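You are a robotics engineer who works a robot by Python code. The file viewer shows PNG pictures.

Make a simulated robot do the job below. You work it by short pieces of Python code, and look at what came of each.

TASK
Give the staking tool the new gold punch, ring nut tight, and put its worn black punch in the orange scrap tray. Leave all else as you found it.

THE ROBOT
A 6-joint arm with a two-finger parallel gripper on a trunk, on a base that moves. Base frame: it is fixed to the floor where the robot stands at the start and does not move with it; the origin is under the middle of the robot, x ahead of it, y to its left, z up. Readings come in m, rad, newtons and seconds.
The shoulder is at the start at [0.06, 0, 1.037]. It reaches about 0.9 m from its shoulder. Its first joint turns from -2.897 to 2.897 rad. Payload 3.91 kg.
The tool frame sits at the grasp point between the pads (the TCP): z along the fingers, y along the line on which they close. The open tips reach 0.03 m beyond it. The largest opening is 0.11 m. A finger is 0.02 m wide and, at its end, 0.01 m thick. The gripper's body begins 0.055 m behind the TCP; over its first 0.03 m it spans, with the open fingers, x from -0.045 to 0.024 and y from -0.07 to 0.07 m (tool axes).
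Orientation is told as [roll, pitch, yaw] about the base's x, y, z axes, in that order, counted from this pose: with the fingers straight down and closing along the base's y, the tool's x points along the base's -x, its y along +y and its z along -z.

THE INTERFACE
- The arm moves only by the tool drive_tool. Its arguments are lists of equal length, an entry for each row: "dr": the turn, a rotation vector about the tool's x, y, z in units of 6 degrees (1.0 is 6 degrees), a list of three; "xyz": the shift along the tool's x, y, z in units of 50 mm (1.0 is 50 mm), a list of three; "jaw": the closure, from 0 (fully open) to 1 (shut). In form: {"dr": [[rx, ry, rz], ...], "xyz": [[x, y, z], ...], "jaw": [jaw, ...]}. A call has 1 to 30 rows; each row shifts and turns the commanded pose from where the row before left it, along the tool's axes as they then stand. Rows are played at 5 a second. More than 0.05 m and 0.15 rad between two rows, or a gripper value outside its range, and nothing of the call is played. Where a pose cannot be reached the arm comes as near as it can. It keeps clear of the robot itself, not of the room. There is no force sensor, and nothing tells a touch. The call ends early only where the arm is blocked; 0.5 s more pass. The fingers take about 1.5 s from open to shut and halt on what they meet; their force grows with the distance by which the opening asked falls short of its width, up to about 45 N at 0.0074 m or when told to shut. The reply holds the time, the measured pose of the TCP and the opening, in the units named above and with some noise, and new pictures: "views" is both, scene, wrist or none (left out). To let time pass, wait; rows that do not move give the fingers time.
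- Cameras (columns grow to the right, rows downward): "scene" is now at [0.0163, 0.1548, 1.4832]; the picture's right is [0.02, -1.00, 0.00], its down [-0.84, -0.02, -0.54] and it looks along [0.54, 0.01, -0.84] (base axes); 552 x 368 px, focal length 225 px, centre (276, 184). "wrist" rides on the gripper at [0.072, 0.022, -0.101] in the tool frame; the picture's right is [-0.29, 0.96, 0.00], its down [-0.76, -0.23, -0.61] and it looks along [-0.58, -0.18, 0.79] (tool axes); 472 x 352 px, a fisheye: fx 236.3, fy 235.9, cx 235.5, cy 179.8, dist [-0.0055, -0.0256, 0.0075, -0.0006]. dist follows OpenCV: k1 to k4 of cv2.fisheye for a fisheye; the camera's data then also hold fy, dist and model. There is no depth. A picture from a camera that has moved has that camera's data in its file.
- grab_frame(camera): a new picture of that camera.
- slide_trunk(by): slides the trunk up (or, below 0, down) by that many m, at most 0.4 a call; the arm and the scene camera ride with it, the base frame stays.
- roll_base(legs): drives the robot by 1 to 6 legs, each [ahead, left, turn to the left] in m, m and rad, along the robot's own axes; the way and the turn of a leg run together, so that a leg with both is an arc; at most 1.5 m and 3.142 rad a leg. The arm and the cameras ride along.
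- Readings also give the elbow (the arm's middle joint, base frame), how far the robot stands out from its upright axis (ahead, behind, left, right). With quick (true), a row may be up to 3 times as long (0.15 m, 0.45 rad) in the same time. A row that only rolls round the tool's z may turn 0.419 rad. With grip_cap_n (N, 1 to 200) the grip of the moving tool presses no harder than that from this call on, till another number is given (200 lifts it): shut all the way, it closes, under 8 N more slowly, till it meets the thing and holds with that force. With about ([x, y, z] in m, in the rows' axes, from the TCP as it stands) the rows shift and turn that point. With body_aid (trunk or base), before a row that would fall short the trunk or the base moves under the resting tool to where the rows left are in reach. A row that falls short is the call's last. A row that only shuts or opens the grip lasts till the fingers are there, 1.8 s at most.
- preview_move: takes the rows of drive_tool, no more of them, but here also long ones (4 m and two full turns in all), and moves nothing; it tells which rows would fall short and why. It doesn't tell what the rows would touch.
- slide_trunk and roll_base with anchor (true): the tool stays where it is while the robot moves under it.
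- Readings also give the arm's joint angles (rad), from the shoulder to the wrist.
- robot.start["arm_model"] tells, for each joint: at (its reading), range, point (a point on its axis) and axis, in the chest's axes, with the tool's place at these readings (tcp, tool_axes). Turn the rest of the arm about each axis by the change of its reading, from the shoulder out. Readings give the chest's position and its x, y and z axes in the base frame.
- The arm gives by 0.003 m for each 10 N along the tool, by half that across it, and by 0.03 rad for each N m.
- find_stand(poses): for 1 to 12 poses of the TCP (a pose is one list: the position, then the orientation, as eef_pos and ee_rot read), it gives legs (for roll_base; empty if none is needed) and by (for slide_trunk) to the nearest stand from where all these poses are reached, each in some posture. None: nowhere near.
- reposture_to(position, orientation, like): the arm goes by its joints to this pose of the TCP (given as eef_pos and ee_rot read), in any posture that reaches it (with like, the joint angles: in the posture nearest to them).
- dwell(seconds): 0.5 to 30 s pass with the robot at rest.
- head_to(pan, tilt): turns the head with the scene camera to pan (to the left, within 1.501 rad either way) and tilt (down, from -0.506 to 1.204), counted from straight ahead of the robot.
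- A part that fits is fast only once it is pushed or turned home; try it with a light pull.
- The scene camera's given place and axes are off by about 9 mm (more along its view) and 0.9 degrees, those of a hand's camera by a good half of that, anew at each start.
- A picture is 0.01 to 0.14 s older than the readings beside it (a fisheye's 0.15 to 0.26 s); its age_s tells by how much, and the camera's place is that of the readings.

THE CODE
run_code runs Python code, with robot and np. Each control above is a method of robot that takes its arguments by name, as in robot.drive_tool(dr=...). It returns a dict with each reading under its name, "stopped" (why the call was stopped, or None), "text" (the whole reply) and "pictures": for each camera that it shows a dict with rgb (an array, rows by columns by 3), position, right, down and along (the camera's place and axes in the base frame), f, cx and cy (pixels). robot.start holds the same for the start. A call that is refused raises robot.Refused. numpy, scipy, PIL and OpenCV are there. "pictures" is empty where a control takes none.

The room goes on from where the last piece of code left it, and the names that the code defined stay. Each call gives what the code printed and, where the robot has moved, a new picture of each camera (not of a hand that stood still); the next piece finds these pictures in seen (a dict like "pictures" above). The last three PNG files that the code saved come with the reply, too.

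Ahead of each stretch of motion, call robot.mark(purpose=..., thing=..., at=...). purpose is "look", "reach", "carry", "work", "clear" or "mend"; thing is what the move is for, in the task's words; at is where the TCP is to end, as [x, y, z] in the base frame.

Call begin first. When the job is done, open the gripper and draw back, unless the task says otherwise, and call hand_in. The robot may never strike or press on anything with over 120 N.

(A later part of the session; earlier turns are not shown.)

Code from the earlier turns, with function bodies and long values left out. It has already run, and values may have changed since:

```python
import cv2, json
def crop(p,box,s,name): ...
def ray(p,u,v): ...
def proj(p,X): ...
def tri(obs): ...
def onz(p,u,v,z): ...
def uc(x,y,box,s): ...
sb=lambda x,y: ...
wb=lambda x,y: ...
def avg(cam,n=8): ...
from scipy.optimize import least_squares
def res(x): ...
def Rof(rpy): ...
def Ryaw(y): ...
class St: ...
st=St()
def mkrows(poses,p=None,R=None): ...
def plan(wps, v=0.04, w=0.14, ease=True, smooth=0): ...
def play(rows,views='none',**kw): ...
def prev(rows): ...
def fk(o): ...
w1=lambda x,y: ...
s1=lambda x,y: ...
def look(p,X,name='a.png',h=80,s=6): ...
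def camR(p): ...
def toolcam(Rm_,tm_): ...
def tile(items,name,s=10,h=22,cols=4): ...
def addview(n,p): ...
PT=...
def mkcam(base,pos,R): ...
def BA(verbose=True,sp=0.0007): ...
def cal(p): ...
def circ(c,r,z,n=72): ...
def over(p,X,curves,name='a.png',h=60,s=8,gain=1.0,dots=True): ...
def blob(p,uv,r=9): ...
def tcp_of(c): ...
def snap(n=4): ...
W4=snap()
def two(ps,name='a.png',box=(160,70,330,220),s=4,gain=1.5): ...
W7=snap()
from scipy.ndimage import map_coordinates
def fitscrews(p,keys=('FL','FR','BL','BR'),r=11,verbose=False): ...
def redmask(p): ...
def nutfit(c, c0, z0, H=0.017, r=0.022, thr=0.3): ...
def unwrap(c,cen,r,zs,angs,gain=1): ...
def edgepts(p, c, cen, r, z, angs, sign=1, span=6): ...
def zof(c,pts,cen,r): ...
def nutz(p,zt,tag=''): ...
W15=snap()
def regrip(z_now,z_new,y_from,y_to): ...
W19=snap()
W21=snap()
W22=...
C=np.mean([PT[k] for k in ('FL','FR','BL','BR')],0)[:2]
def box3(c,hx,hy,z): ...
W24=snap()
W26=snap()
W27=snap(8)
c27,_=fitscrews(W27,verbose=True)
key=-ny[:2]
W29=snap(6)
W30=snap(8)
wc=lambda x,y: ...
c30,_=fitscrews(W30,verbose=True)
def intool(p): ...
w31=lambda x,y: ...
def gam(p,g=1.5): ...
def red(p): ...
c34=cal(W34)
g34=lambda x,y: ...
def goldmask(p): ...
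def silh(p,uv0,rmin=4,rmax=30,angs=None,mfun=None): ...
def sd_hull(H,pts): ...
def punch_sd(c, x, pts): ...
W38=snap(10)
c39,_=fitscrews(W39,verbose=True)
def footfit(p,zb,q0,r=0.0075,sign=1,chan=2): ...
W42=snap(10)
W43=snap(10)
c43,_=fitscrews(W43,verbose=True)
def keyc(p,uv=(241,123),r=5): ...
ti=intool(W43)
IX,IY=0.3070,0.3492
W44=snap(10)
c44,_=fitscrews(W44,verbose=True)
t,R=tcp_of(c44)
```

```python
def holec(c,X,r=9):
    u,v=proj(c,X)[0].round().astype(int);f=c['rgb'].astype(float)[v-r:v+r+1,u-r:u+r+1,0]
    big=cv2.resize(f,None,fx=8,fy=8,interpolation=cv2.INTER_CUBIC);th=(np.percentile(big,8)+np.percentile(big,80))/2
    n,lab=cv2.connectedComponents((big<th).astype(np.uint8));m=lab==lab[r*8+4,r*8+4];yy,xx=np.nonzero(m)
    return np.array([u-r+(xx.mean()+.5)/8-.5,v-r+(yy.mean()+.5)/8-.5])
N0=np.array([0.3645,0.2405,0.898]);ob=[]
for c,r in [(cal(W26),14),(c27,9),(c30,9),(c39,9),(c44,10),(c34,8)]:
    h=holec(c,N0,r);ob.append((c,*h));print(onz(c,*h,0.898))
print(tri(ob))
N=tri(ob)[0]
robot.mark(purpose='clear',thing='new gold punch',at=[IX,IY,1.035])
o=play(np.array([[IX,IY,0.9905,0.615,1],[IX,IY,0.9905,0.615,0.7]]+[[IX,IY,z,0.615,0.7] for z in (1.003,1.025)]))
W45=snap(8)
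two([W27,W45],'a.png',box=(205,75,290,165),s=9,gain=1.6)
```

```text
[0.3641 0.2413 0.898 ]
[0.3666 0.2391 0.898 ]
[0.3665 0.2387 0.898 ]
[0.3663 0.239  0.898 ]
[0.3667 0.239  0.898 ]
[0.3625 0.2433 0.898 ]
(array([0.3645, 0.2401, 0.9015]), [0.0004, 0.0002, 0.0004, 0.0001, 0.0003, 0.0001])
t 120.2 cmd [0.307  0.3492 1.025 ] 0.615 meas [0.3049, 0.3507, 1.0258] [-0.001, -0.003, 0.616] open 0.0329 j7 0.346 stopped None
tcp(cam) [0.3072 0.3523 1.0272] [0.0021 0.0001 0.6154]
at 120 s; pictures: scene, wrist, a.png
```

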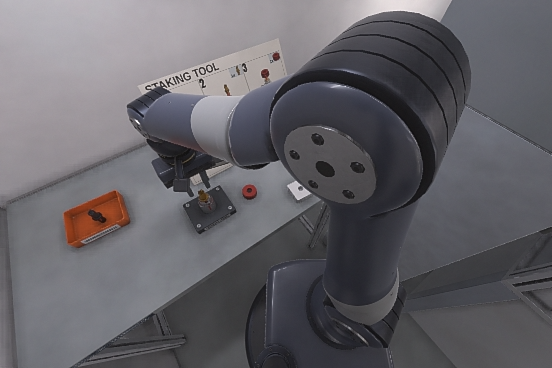

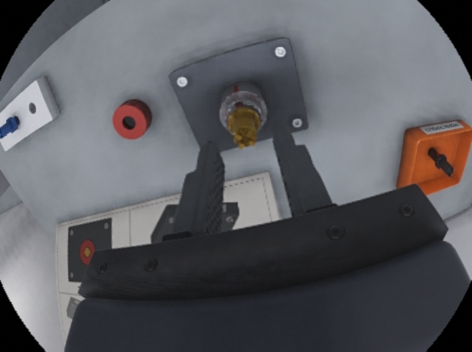

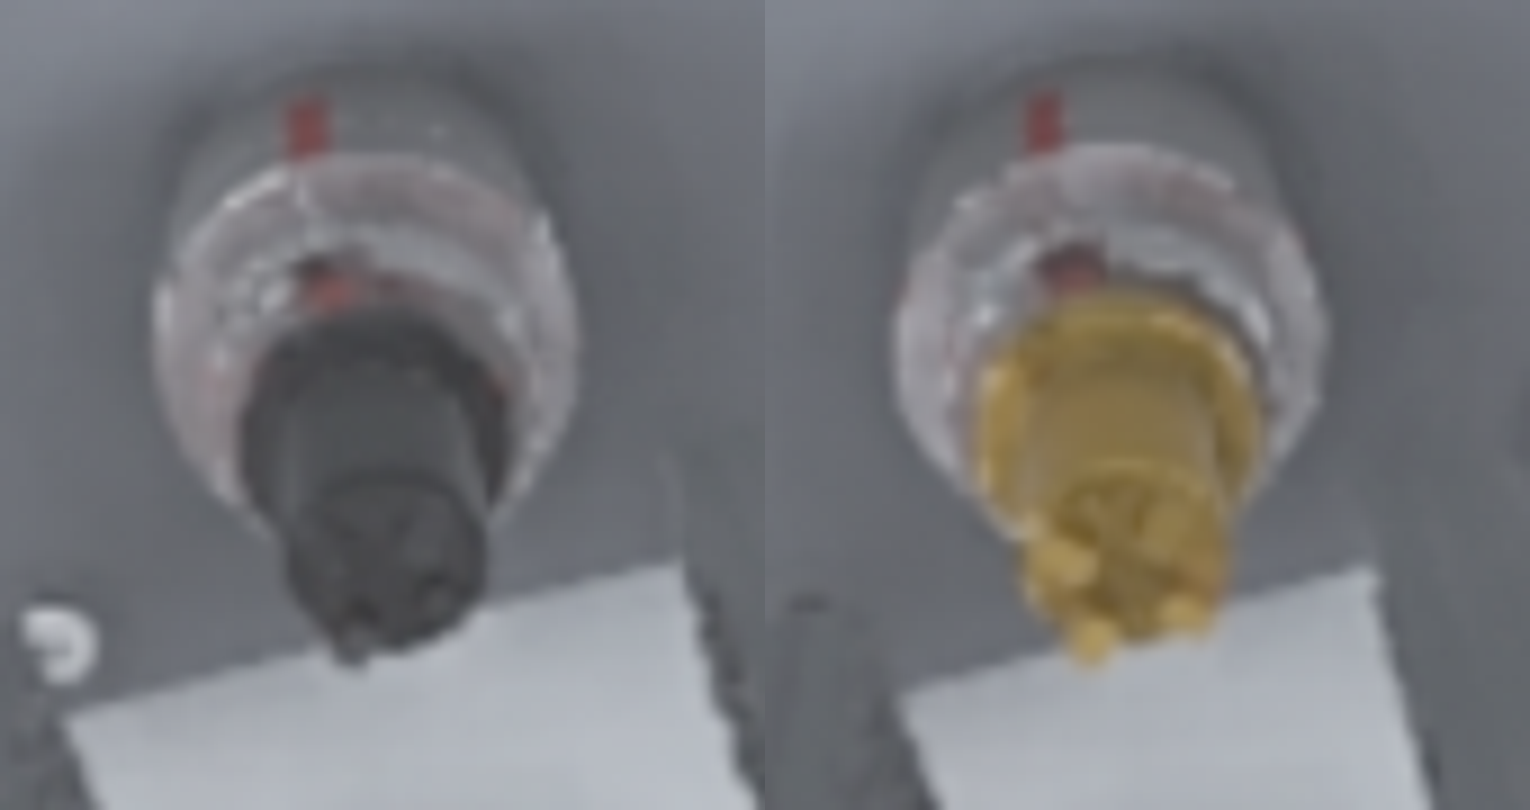

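```python
NX,NY=0.3617,0.2378
robot.mark(purpose='reach',thing='ring nut',at=[0.3645,0.2401,0.914])
rows=plan([(IX+0.003,IY-0.006,1.04,0.75,0.65),(NX,NY,1.035,1.7,0.45),(NX,NY,0.945,2.3,0.45)],smooth=2,v=0.03,w=0.145,ease=False)
rows=np.vstack([rows,[[NX,NY,0.928,2.36,0.45],[NX,NY,0.917,2.36,0.45],[NX,NY,0.912,2.36,0.45],[NX,NY,0.912,2.36,0.45]]])
o=play(rows)
W46=snap(8);c46=cal(W46);t,R=tcp_of(c46)
def nutin(p,z0=0.0125):
    c=intool(p);f=p['rgb'].astype(float);m=f[...,0]-(f[...,1]+f[...,2])/2
    cu=proj(c,[0,0,z0+0.008])[0];pts=[]
    for a in np.radians(np.r_[np.linspace(-140,-40,20),np.linspace(35,145,24)]):
        rr=np.arange(24,50,.1);v=map_coordinates(m,[cu[1]+rr*np.sin(a),cu[0]+rr*np.cos(a)],order=3)
        g=cv2.GaussianBlur(np.gradient(v)[None],(0,0),5)[0];pts.append(cu+rr[np.argmin(g)]*np.array([np.cos(a),np.sin(a)]))
    pts=np.array(pts)
    s=least_squares(lambda x:sd_hull(proj(c,np.vstack([circ(x,0.022,x[2]+0.002),circ(x,0.022,x[2]+0.0195)])),pts),[0,0,z0],x_scale=.001,loss='cauchy',f_scale=.4)
    return s.x,round(s.cost,2)
for n,p in [('24',W24),('46',W46)]: print(n,nutin(p))
print(R.T@(N-t))
two([W24,W46],'b.png',box=(185,85,305,205),s=6)
```

```text
t 123.6 cmd [0.3617 0.2378 0.912 ] 2.36 meas [0.3592, 0.2399, 0.9122] [-0.001, -0.001, 2.363] open 0.0602 j7 -1.691 stopped None
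tcp(cam) [0.3605 0.2395 0.9123] [-0.0013  0.0002  2.3617]
24 (array([0.0014, 0.0002, 0.0108]), np.float64(3.45))
46 (array([ 0.0025, -0.0033,  0.0118]), np.float64(6.42))
[ 0.0024 -0.0033  0.0108]
at 124 s; pictures: scene, wrist, b.png
```

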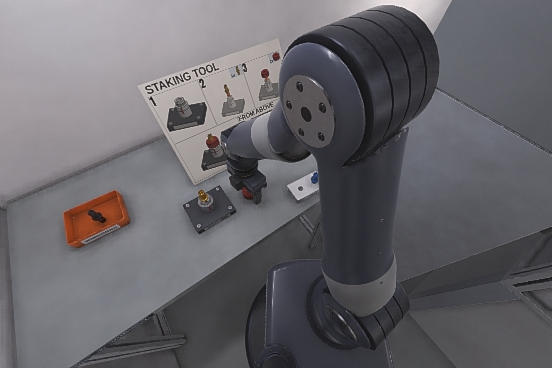

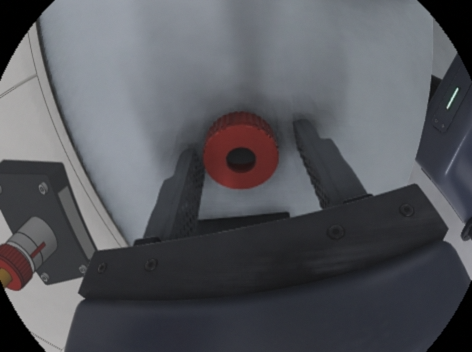

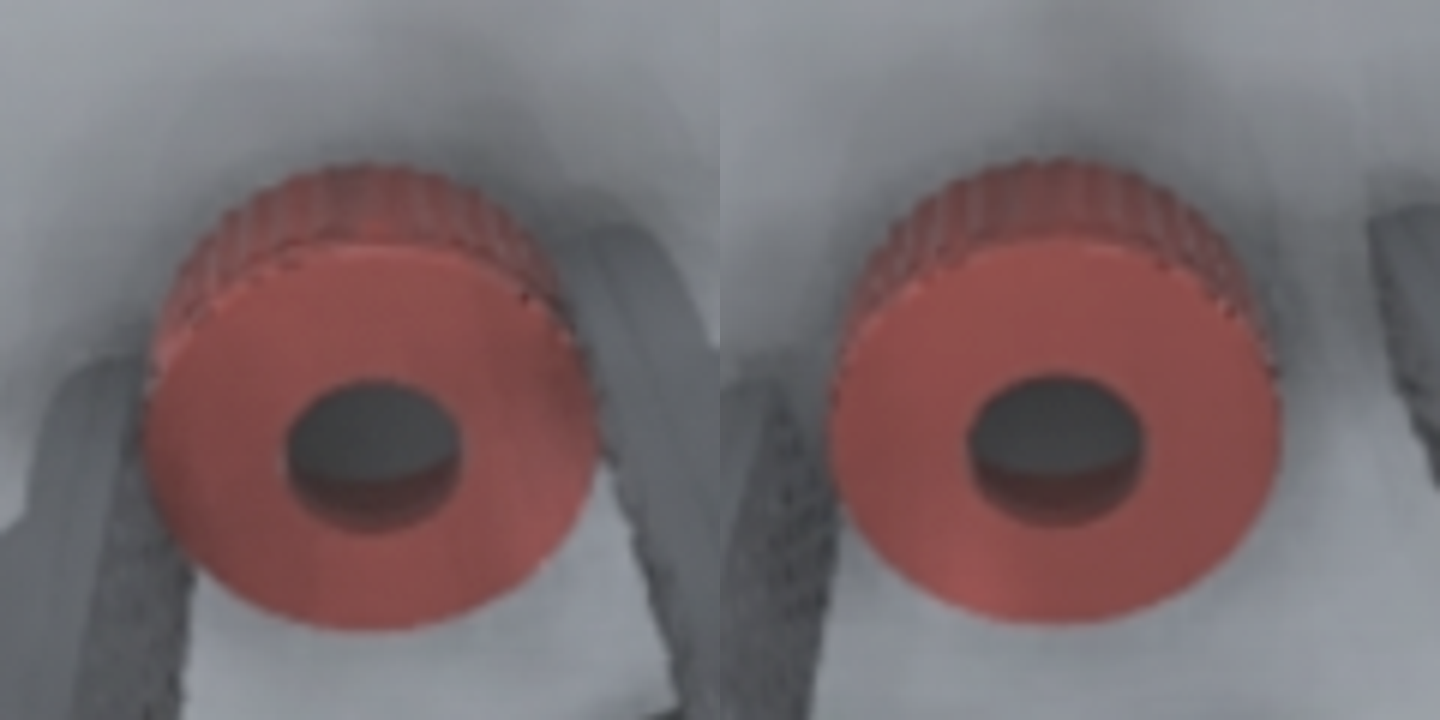

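```python
NX,NY=0.3659,0.2384
o=play(np.array([[NX,NY,0.9142,2.36,0.45],[NX,NY,0.9142,2.36,0.48],[NX,NY,0.9142,2.36,1.0]]))
W47=snap(8);print(nutin(W47))
two([W24,W47],'b.png',box=(185,85,305,205),s=6)
for n,p in [('4',W4),('7',W7),('15',W15),('19',W19),('21',W21),('22',W22)]: print(n,nutin(p))
```

```text
t 125.3 cmd [0.3659 0.2384 0.9142] 2.36 meas [0.3657, 0.2391, 0.9138] [-0.001, -0.002, 2.365] open 0.0423 j7 -1.703 stopped None
tcp(cam) [0.3661 0.2386 0.9129] [-0.0002 -0.0004  2.3625]
(array([-0.0005,  0.0002,  0.0121]), np.float64(2.25))
4 (array([0.001 , 0.0002, 0.0122]), np.float64(3.22))
7 (array([0.0009, 0.0001, 0.0122]), np.float64(2.44))
15 (array([0.0008, 0.0003, 0.0098]), np.float64(1.87))
19 (array([0.0014, 0.0002, 0.01  ]), np.float64(1.52))
21 (array([0.0018, 0.0002, 0.0104]), np.float64(1.17))
22 (array([0.0015, 0.0001, 0.0109]), np.float64(1.01))
at 125 s; pictures: scene, wrist, b.png
```

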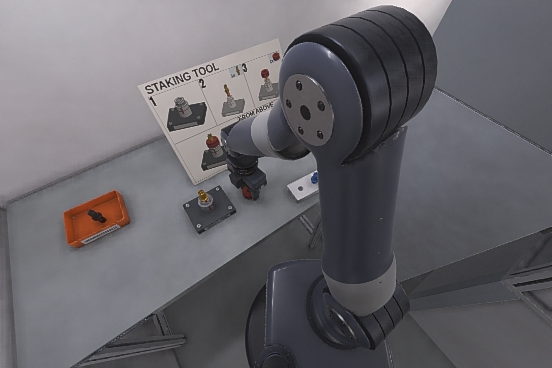

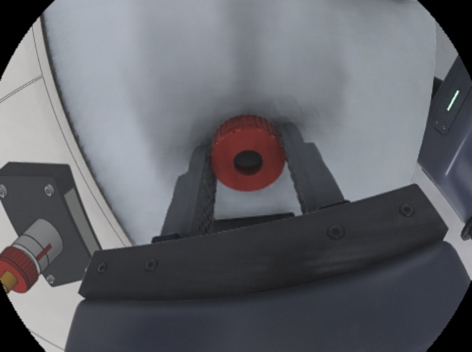

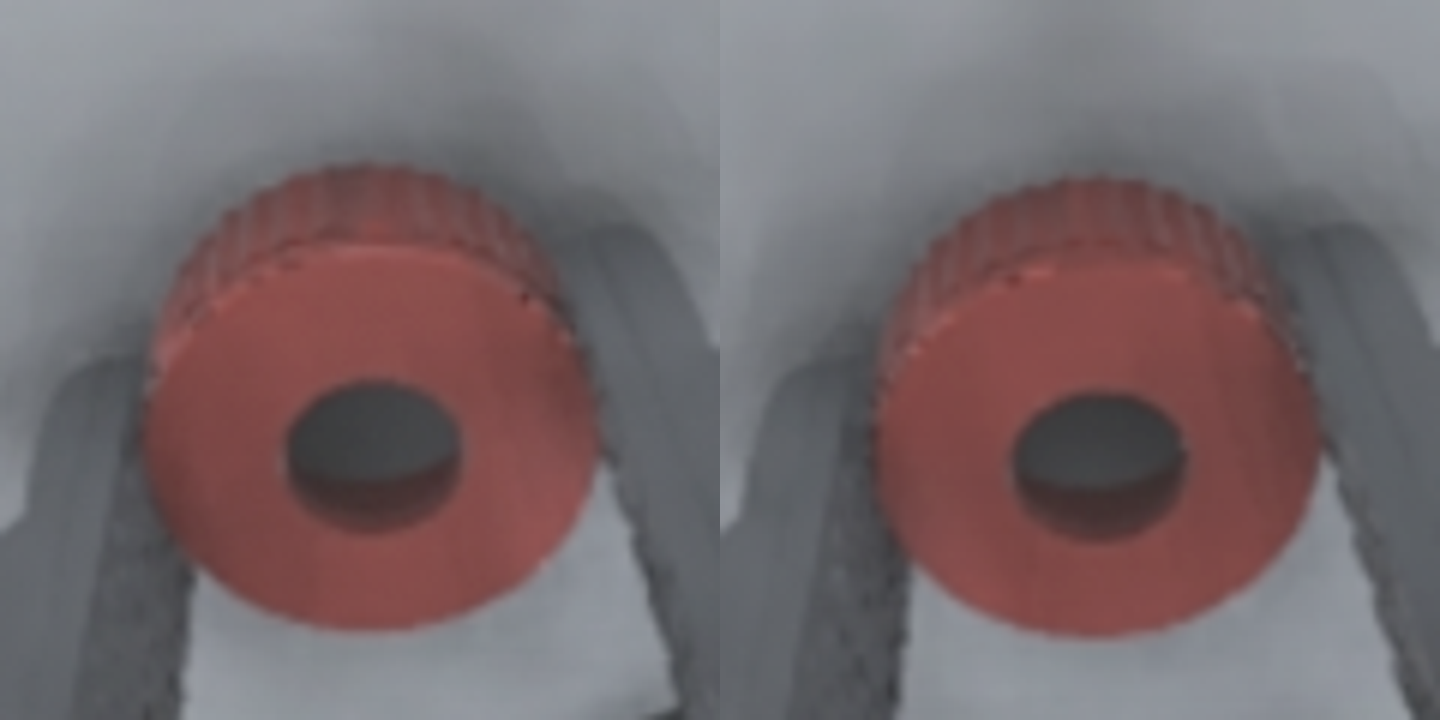

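```python
robot.mark(purpose='carry',thing='ring nut',at=[0.3074,0.3512,0.9835])
HX,HY=0.3062,0.3495
rows=plan([(NX,NY,1.045,2.95,1),(HX,HY,1.055,3.7,1),(HX,HY,1.028,3.85,1)],smooth=2,v=0.03,w=0.145)
rows=np.vstack([rows,[[HX,HY,1.018,3.85,1],[HX,HY,1.010,3.85,1],[HX,HY,1.010,3.85,1],[HX,HY,1.010,3.85,1]]]);print(rows[5:])
prev(rows)
```

```text
[[0.3522 0.2639 1.0409 3.0931 1.    ]
 [0.3435 0.28   1.0487 3.2307 1.    ]
 [0.3326 0.3004 1.0506 3.3684 1.    ]
 [0.3221 0.32   1.0514 3.506  1.    ]
 [0.3124 0.3379 1.05   3.6436 1.    ]
 [0.3062 0.3495 1.0404 3.7812 1.    ]
 [0.3062 0.3495 1.028  3.85   1.    ]
 [0.3062 0.3495 1.018  3.85   1.    ]
 [0.3062 0.3495 1.01   3.85   1.    ]
 [0.3062 0.3495 1.01   3.85   1.    ]
 [0.3062 0.3495 1.01   3.85   1.    ]]
every row is in reach
at 125 s; pictures: scene, wrist
```

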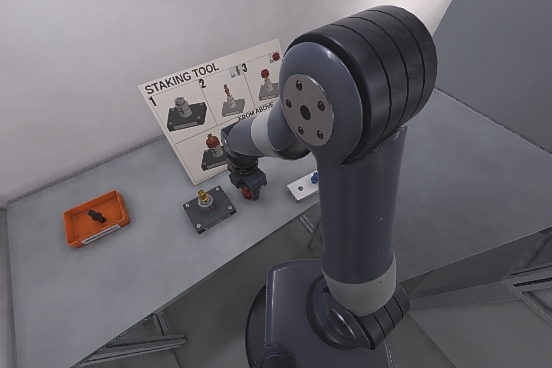

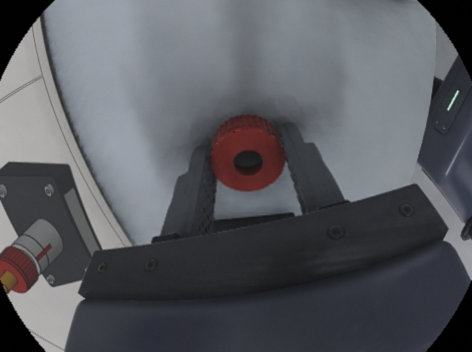

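```python
o=play(rows)
def chk(name='b.png',zt=0.985):
    p=snap(10);c,_=fitscrews(p,verbose=True);t,R=tcp_of(c);print('tcp',t,'axis in tool',R.T@(np.r_[C,zt]-t),'nut',nutin(p))
    over(c,[*C,0.97],[circ(C,0.020,0.939),circ(C,0.008,0.982)],name,h=55,s=9,gain=1.4);return p
W48=chk()
```

```text
t 128.6 cmd [0.3062 0.3495 1.01  ] 3.85 meas [0.3031, 0.3507, 1.0107] [0.0, -0.001, -2.435] open 0.0423 j7 -2.887 stopped None
tcp(cam) [0.3058 0.3509 1.01  ] [ 0.0004  0.0006 -2.4358]
['FR', 'BL', 'BR'] [-0.0005  0.001   0.0001  0.0005  0.0002 -0.0007] 6.905699647522797
tcp [0.3053 0.3519 1.0102] axis in tool [0.0006 0.0019 0.0252] nut (array([-0.0003,  0.0001,  0.012 ]), np.float64(1.09))
b.png box [193, 83, 303, 193] s 9
at 129 s; pictures: scene, wrist, b.png
```

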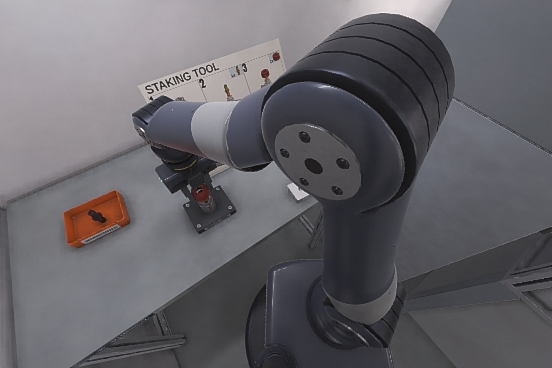

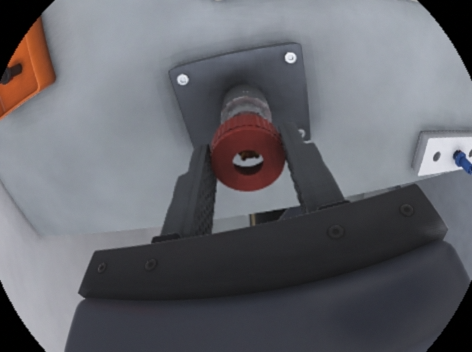

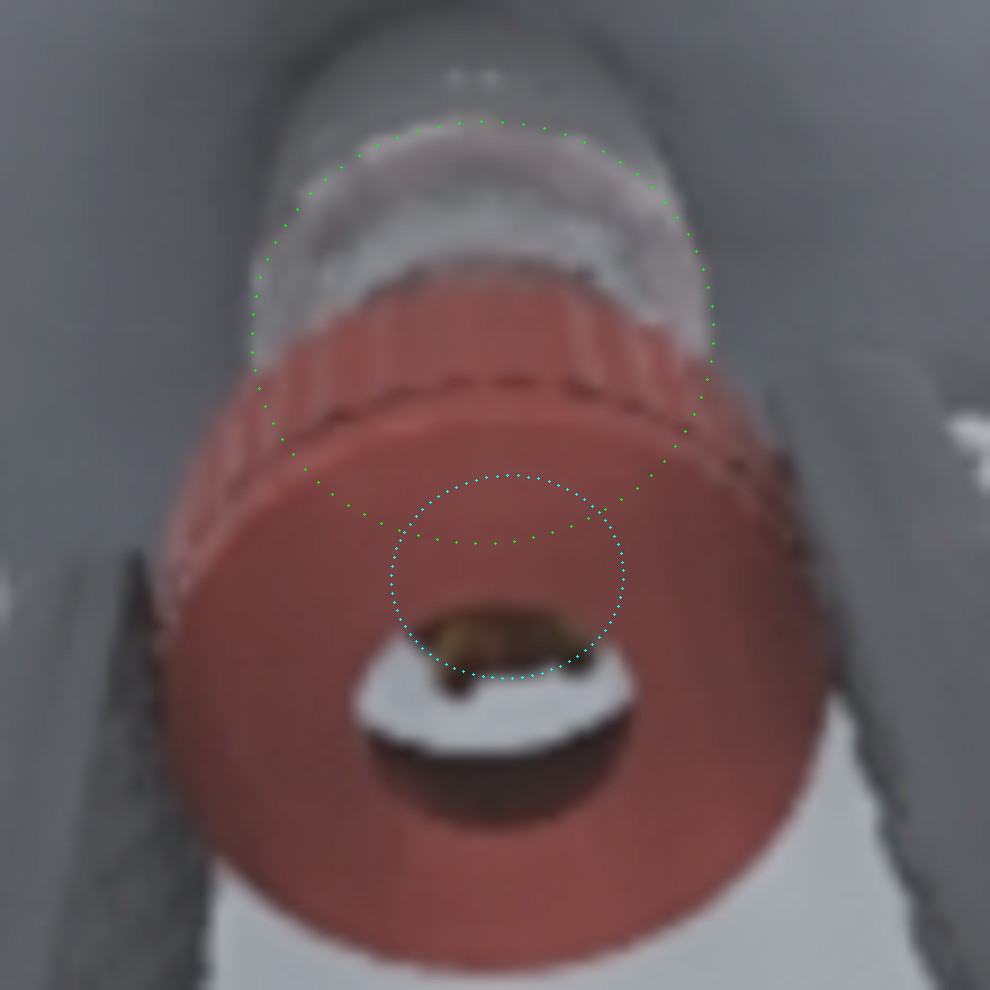

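```python
HX,HY=0.3083,0.3487
o=play(np.array([[HX,HY,1.0065,3.85,1]]*3))
W49=chk()
```

```text
t 129.3 cmd [0.3083 0.3487 1.0065] 3.85 meas [0.3061, 0.3515, 1.0074] [0.0, -0.001, -2.435] open 0.0423 j7 -2.89 stopped None
tcp(cam) [0.3064 0.3511 1.0077] [ 0.0016  0.0004 -2.4341]
['FR', 'BL', 'BR'] [-0.0001  0.0007 -0.0005  0.     -0.     -0.0026] 19.34850121710527
tcp [0.3063 0.3518 1.0073] axis in tool [-0.0001  0.0011  0.0223] nut (array([-0.0003,  0.0001,  0.012 ]), np.float64(0.93))
b.png box [192, 86, 302, 196] s 9
at 129 s; pictures: scene, wrist, b.png
```

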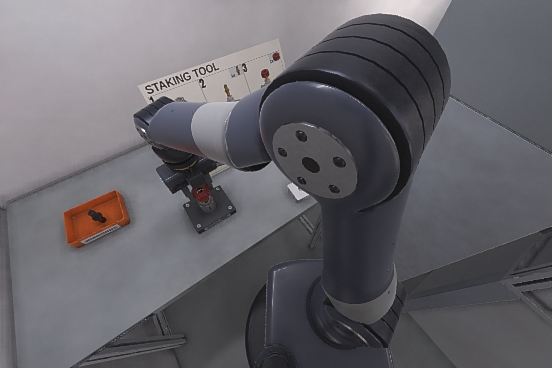

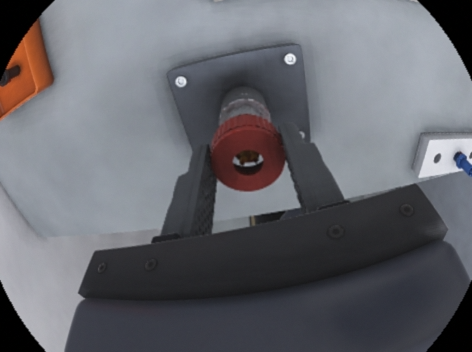

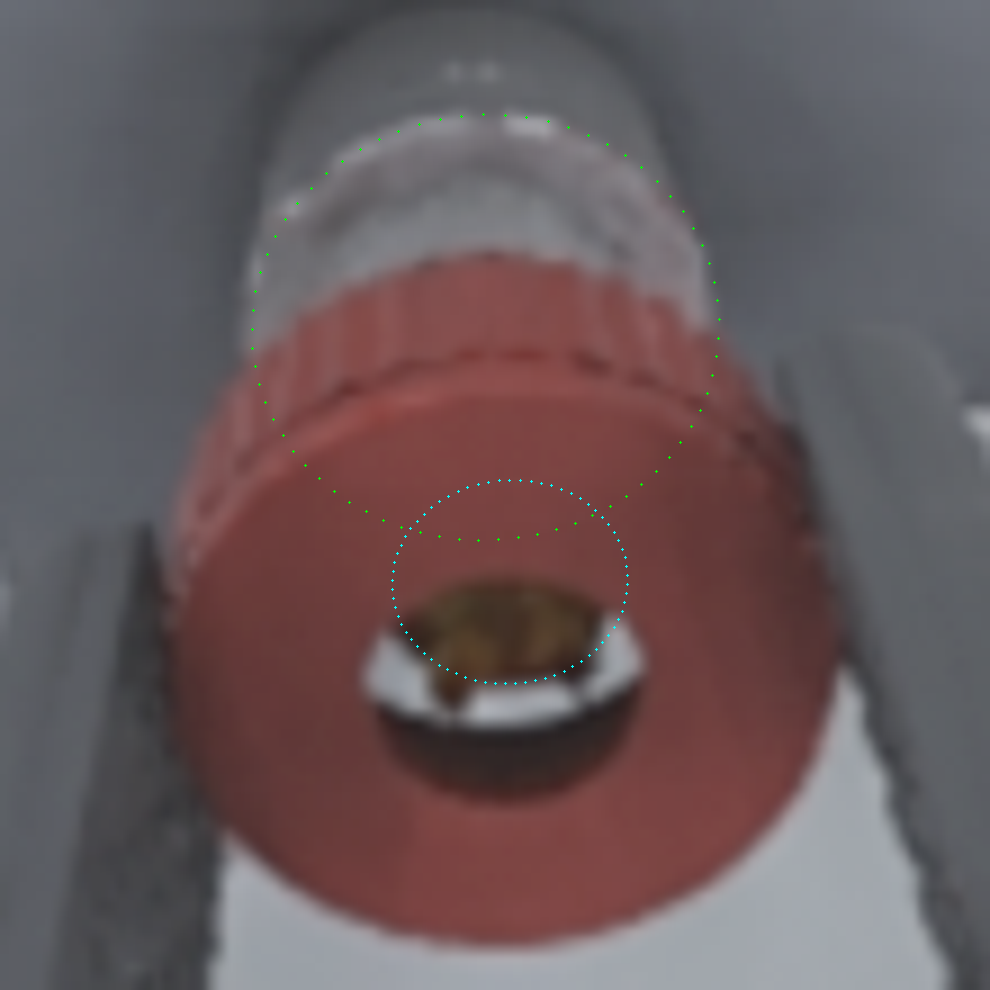

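```python
def fitscrews2(p,keys=('FL','FR','BL','BR')):
    c,pts=fitscrews(p,keys)
    good=[k for k,b in pts if proj(c,PT[k])[0][1]<112 or abs(proj(c,PT[k])[0][0]-245)>66]
    return fitscrews(p,good) if good else (c,pts)
def chk(name='b.png',zt=0.965):
    p=snap(10);c,pts=fitscrews2(p);t,R=tcp_of(c);nn=nutin(p)[0];print([k for k,b in pts],'tcp',t,'axis in tool',R.T@(np.r_[C,zt]-t),'nut',nn,'nut top',round(t[2]-nn[2],4))
    over(c,[*C,0.96],[circ(C,0.020,0.939),circ(C,0.008,0.982)],name,h=55,s=9,gain=1.4);return p
HX,HY=0.3083,0.3486
o=play(np.array([[HX,HY,z,3.85,1] for z in (1.004,1.001,0.998,0.995,0.992,0.992)]))
W50=chk()
```

```text
t 130.7 cmd [0.3083 0.3486 0.992 ] 3.85 meas [0.3054, 0.3506, 0.9918] [0.0, -0.001, -2.435] open 0.0423 j7 -2.89 stopped None
tcp(cam) [0.3069 0.3517 0.9924] [ 0.0014 -0.0005 -2.4338]
['BL', 'BR'] tcp [0.3068 0.3512 0.9927] axis in tool [-0.0001  0.0003  0.0277] nut [-0.0006  0.      0.0124] nut top 0.9804
b.png box [191, 89, 301, 199] s 9
at 131 s; pictures: scene, wrist, b.png
```

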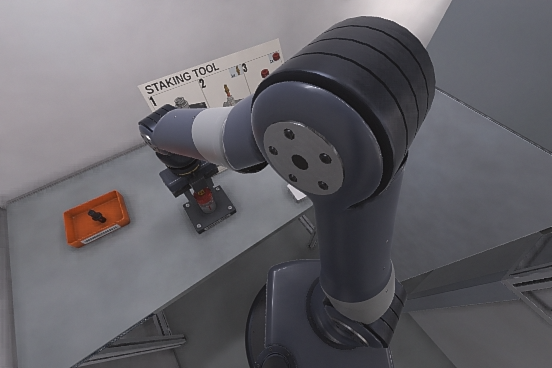

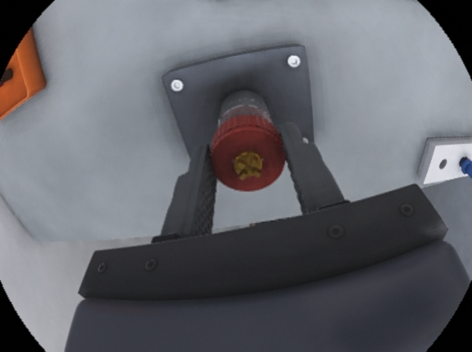

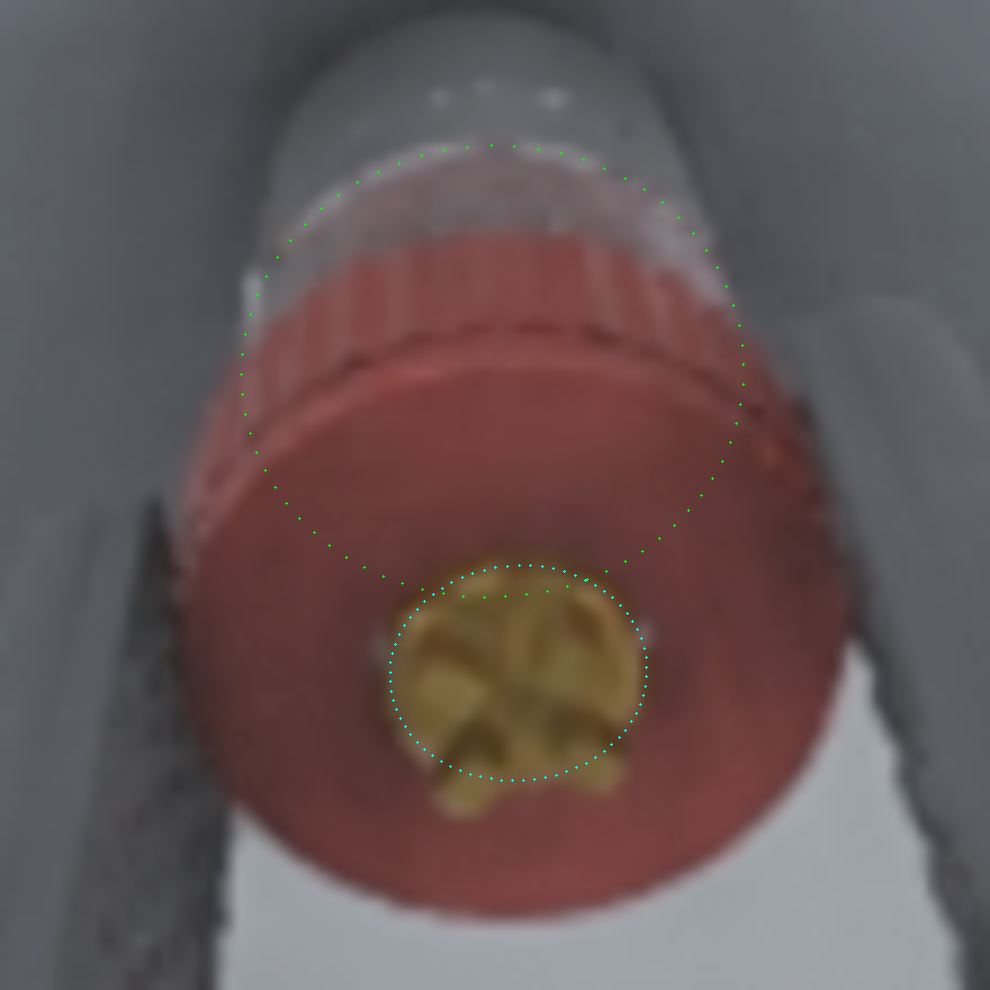

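```python
HX,HY=0.3076,0.3487
o=play(np.array([[HX,HY,z,3.85,1] for z in (0.989,0.986,0.983,0.980,0.9785,0.9785)]))
W51=chk();nutz(W51,0.006)
```

```text
t 131.9 cmd [0.3076 0.3487 0.9785] 3.85 meas [0.3064, 0.3517, 0.9838] [0.0, -0.001, -2.435] open 0.0422 j7 -2.889 stopped None
tcp(cam) [0.3077 0.3508 0.9843] [ 0.0013  0.0009 -2.436 ]
['BL', 'BR'] tcp [0.3072 0.3513 0.9839] axis in tool [-0.0004  0.0002  0.0189] nut [-0.0001  0.0001  0.0122] nut top 0.9718
b.png box [191, 97, 301, 207] s 9
 tcp [0.3072 0.3513 0.9839] nut rise mm [6.5 6.5 1.5]
at 132 s; pictures: scene, wrist, b.png
```

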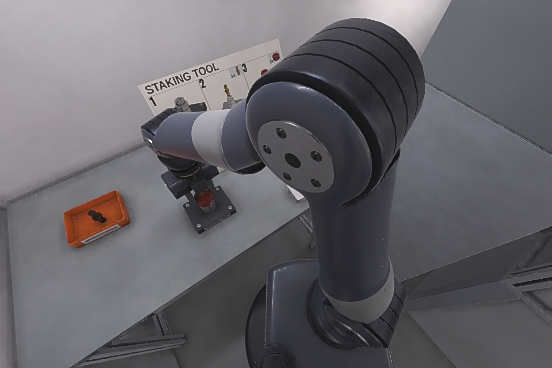

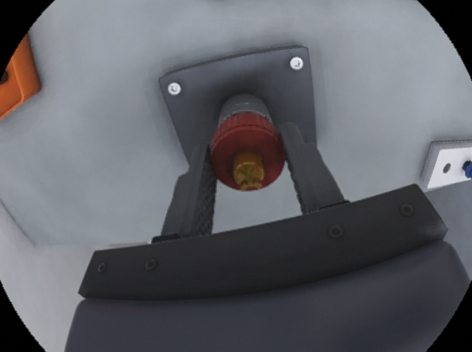

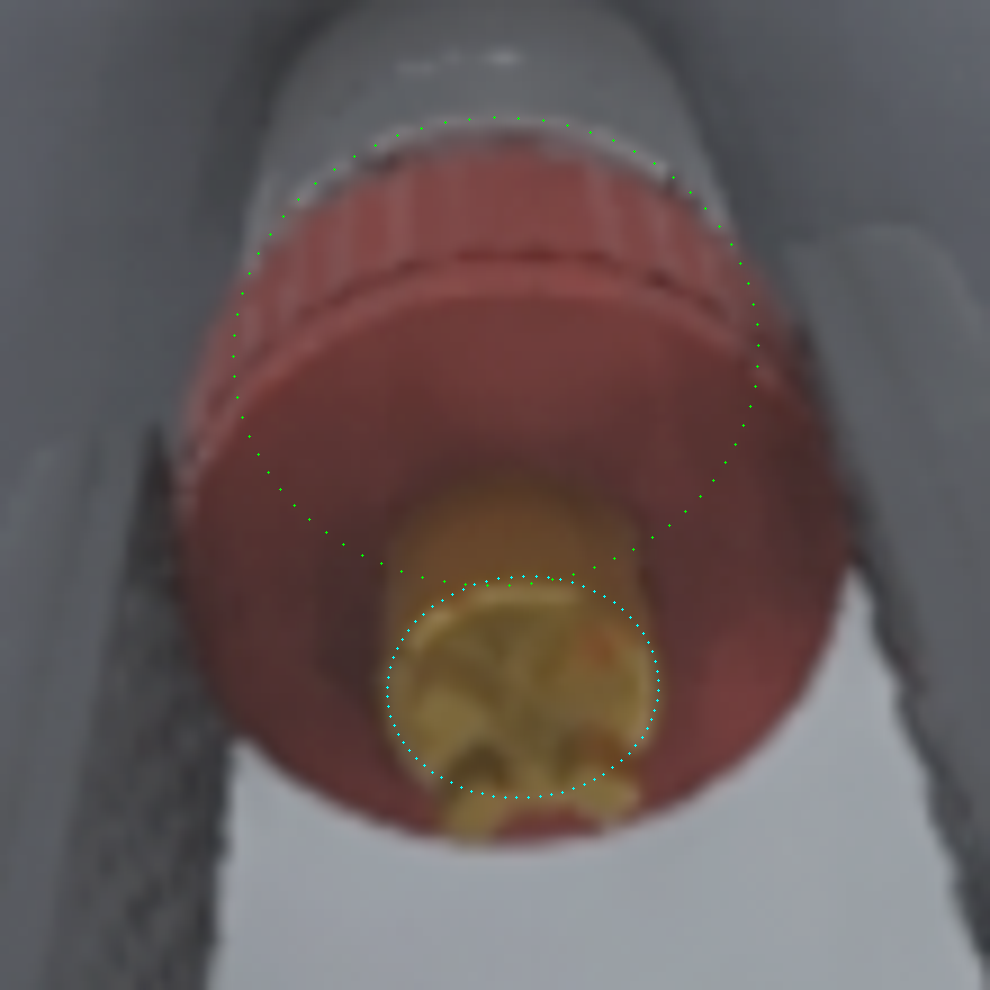

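```python
X0,Y0=0.3070,0.3487
robot.mark(purpose='work',thing='ring nut',at=[0.307,0.351,0.982])
o=play(plan([(X0,Y0,0.9795,3.4,1),(X0,Y0,0.978,-1.9,1)],w=0.148))
W52=chk();nutz(W52,0.005)
```

```text
t 138.4 cmd [0.307  0.3487 0.9784] -0.499 meas [0.3047, 0.3504, 0.9821] [-0.001, -0.002, -0.494] open 0.042 j7 1.456 stopped None
t 140.7 cmd [0.307  0.3487 0.978 ] -1.9 meas [0.3056, 0.3522, 0.9828] [0.001, -0.001, -1.893] open 0.042 j7 2.852 stopped None
tcp(cam) [0.3062 0.3506 0.9811] [ 0.0022  0.0018 -1.8913]
['FL', 'BL', 'BR'] tcp [0.3063 0.351  0.9819] axis in tool [0.0001 0.0006 0.0169] nut [0.     0.0003 0.0119] nut top 0.97
b.png box [192, 98, 302, 208] s 9
 tcp [0.3063 0.351  0.9819] nut rise mm [5.2 5.5 0.9]
at 141 s; pictures: scene, wrist, b.png
```

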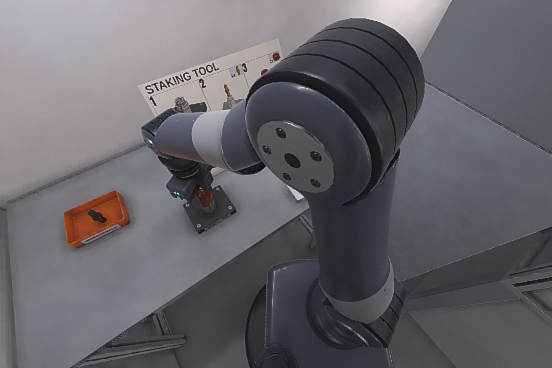

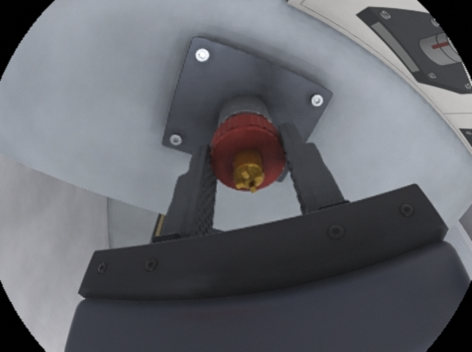

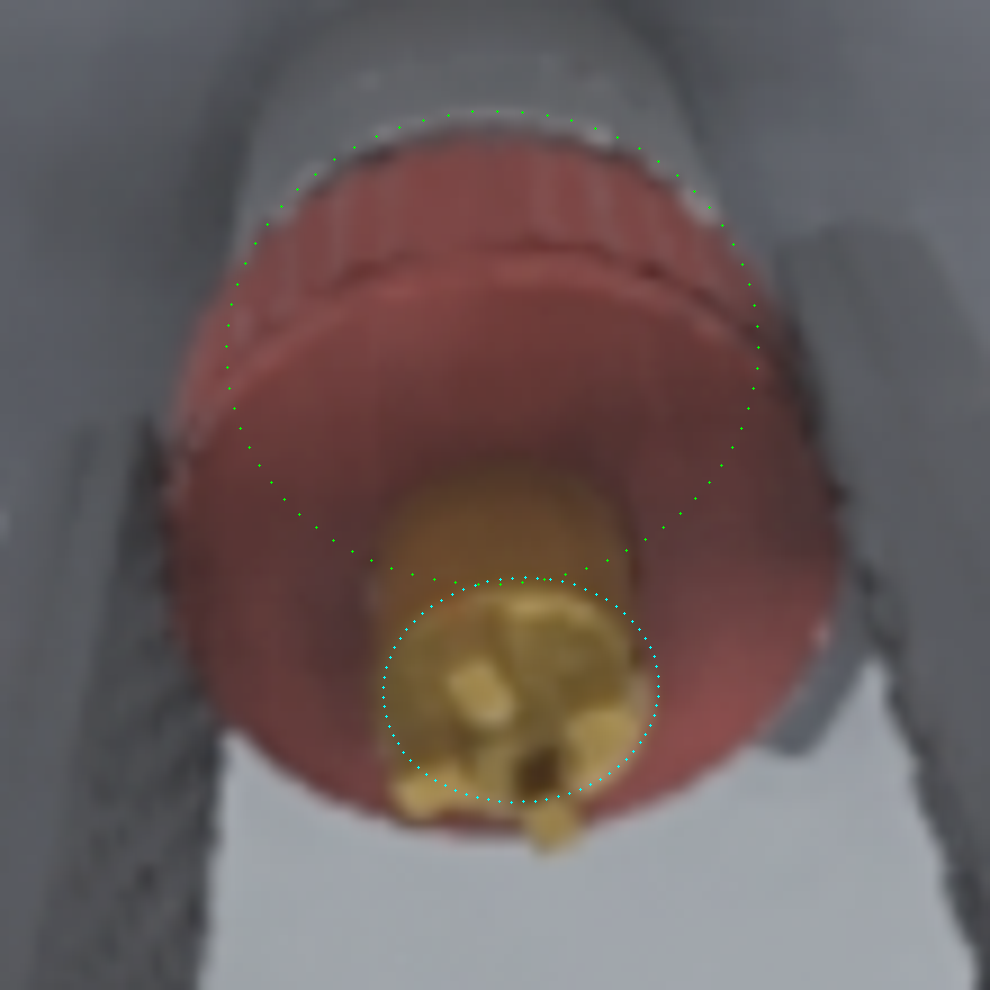

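```python
def stroke_on(zg,y_end=-1.9):
    # open, wind back, grip, screw clockwise
    y0=st.yaw
    rows=[[X0,Y0,zg,y0,1.0],[X0,Y0,zg,y0,0.45]]
    st.jaw=0.45;p_=st.p.copy();st.p=np.array([X0,Y0,zg]);r2=plan([(X0,Y0,zg,3.85,0.45)],w=0.41);st.p=p_
    o=play(np.vstack([rows,r2,[[X0,Y0,zg,3.85,1.0]]]))
    if o['stopped']: return o
    p=snap(6);print('gripped: nut',nutin(p)[0]);nutz(p,zg-0.975)
    rows=[[X0,Y0,zg-0.002,3.75,1.0]];st_=st.p.copy(),st.yaw;st.p=np.array(rows[0][:3]);st.yaw=3.75
    r2=plan([(X0,Y0,zg-0.002,y_end,1.0)],w=0.21);st.p,st.yaw=st_
    return play(np.vstack([rows,r2]))
robot.mark(purpose='work',thing='ring nut',at=[0.307,0.351,0.980])
o=stroke_on(0.9795)
W53=chk('a.png');nutz(W53,0.004)
if not o['stopped'] and abs(o['ee_rot'][2]+1.9)<0.03:
    o=stroke_on(0.978)
    W54=chk('b.png');nutz(W54,0.003)
```

```text
t 146.0 cmd [0.307  0.3487 0.9795] 3.85 meas [0.3057, 0.3517, 0.9823] [-0.003, 0.001, -2.429] open 0.042 j7 -2.899 stopped None
tcp(cam) [0.3065 0.3503 0.9816] [-0.0028  0.0025 -2.4302]
gripped: nut [0.0004 0.0001 0.0114]
 tcp [0.3066 0.3509 0.9815] nut rise mm [ 4.8  4.9 -0.5]
t 152.2 cmd [0.307  0.3487 0.9775] -1.9 meas [0.3063, 0.3502, 0.9814] [0.001, -0.001, -1.9] open 0.0419 j7 2.861 stopped None
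tcp(cam) [0.3059 0.35   0.9794] [-0.     -0.0008 -1.9013]
['FL', 'BL', 'BR'] tcp [0.3064 0.3507 0.9799] axis in tool [0.0004 0.0006 0.0149] nut [0.0006 0.0002 0.0112] nut top 0.9686
a.png box [192, 99, 302, 209] s 9
 tcp [0.3064 0.3507 0.9799] nut rise mm [ 3.6  3.5 -0.9]
t 157.3 cmd [0.307  0.3487 0.978 ] 3.85 meas [0.3066, 0.3507, 0.98] [-0.001, -0.004, -2.429] open 0.0419 j7 -2.897 stopped None
tcp(cam) [0.3068 0.3506 0.9794] [-0.0018 -0.0035 -2.4314]
gripped: nut [0.     0.0001 0.0106]
 tcp [0.3072 0.3512 0.9793] nut rise mm [ 3.5  3.2 -1.8]
t 163.5 cmd [0.307  0.3487 0.976 ] -1.9 meas [0.3057, 0.3516, 0.9783] [0.0, 0.003, -1.901] open 0.0419 j7 2.862 stopped None
tcp(cam) [0.307  0.3516 0.9783] [ 0.0046  0.0032 -1.9014]
['FL', 'BL', 'BR'] tcp [0.3064 0.3513 0.9783] axis in tool [-0.0003  0.0006  0.0133] nut [-0.0002  0.0002  0.0106] nut top 0.9676
b.png box [193, 101, 303, 211] s 9
 tcp [0.3064 0.3513 0.9783] nut rise mm [ 2.7  2.7 -2.2]
at 163 s; pictures: scene, wrist, a.png, b.png
```

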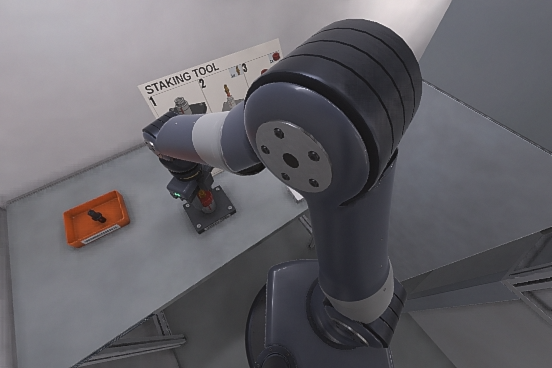

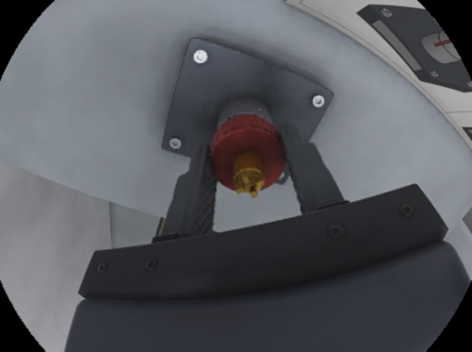

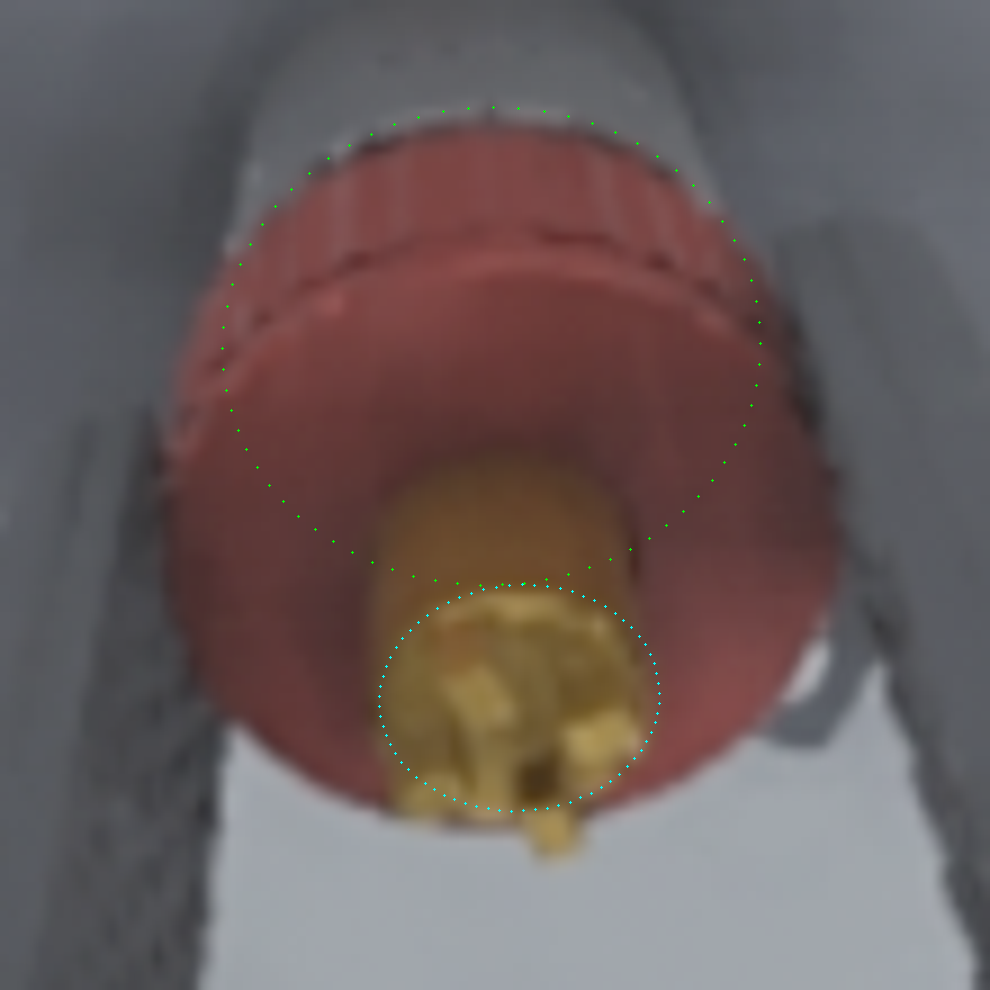

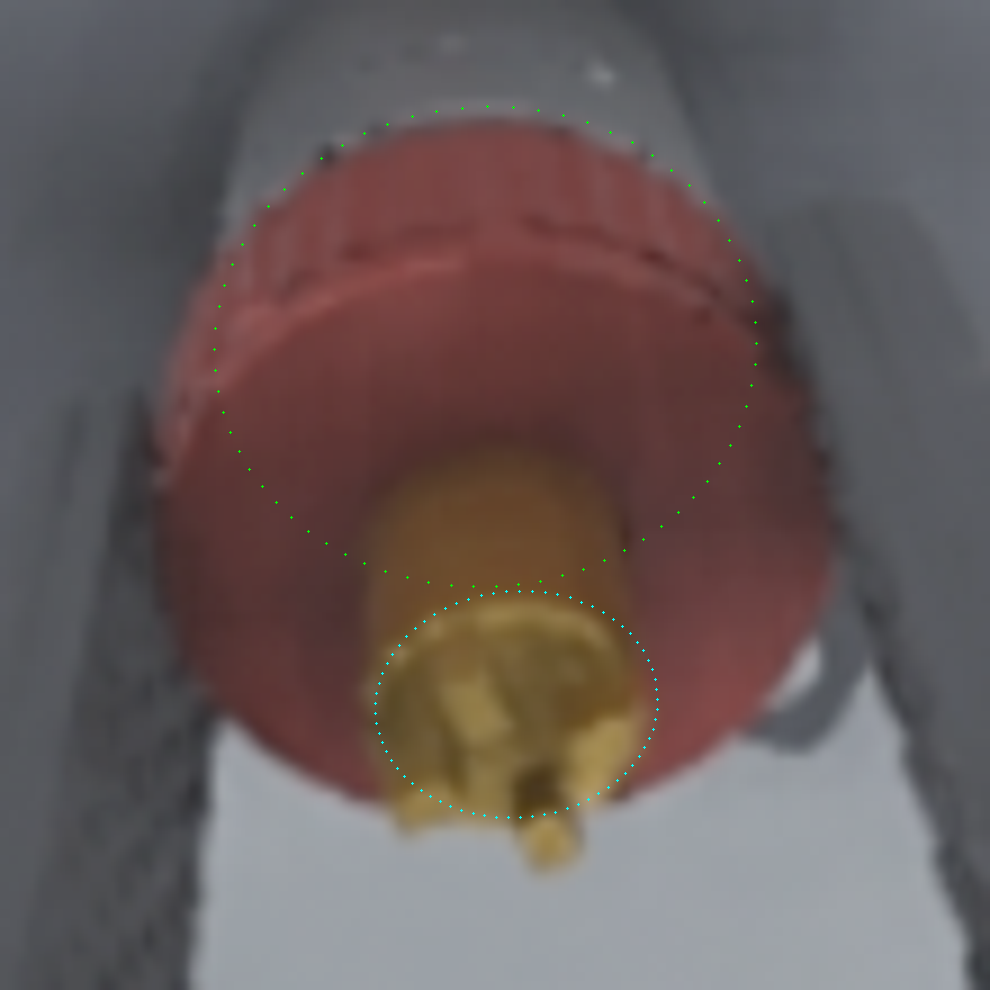

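```python
robot.mark(purpose='work',thing='ring nut',at=[0.307,0.351,0.977])
o=stroke_on(0.977)
W55=chk('a.png');nutz(W55,0.001)
if not o['stopped'] and abs(o['ee_rot'][2]+1.9)<0.015:
    o=stroke_on(0.976,y_end=1.9)
    W56=chk('b.png');nutz(W56,0.001)
```

```text
t 168.6 cmd [0.307  0.3487 0.977 ] 3.85 meas [0.3061, 0.35, 0.9801] [0.001, -0.003, -2.431] open 0.0419 j7 -2.894 stopped None
tcp(cam) [0.3071 0.35   0.9796] [-0.     -0.0033 -2.4307]
gripped: nut [0.0006 0.0002 0.0122]
 tcp [0.3067 0.3508 0.9794] nut rise mm [ 2.2  2.  -3.1]
t 174.8 cmd [0.307  0.3487 0.975 ] -1.9 meas [0.3056, 0.35, 0.9782] [0.002, -0.001, -1.903] open 0.0418 j7 2.864 stopped None
tcp(cam) [0.3074 0.3503 0.978 ] [ 0.0037  0.0027 -1.9042]
['FL', 'BL', 'BR'] tcp [0.3063 0.3505 0.978 ] axis in tool [0.0006 0.0005 0.0131] nut [0.0004 0.0002 0.0121] nut top 0.9659
a.png box [192, 100, 302, 210] s 9
 tcp [0.3063 0.3505 0.978 ] nut rise mm [ 1.2  1.5 -4. ]
t 180.1 cmd [0.307  0.3487 0.976 ] 3.85 meas [0.3053, 0.3497, 0.9778] [-0.004, 0.002, -2.438] open 0.0418 j7 -2.889 stopped None
tcp(cam) [0.3056 0.35   0.9779] [-0.0026  0.0014 -2.4388]
gripped: nut [0.0008 0.0002 0.0119]
 tcp [0.3062 0.3504 0.9776] nut rise mm [ 0.8  1.2 -4.5]
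t 182.7 cmd [0.307  0.3487 0.974 ] 1.9 meas [0.3045, 0.3511, 0.9776] [-0.003, 0.003, 1.893] open 0.0418 j7 -0.93 stopped None
tcp(cam) [0.3069 0.3498 0.9768] [-0.0016  0.0036  1.893 ]
['FL', 'FR'] tcp [0.3076 0.3512 0.9777] axis in tool [0.0001 0.0007 0.0127] nut [0.0007 0.0001 0.0118] nut top 0.9659
b.png box [193, 101, 303, 211] s 9
 tcp [0.3076 0.3512 0.9777] nut rise mm [ 0.3 -0.4 -0.9]
at 183 s; pictures: scene, wrist, a.png, b.png
```

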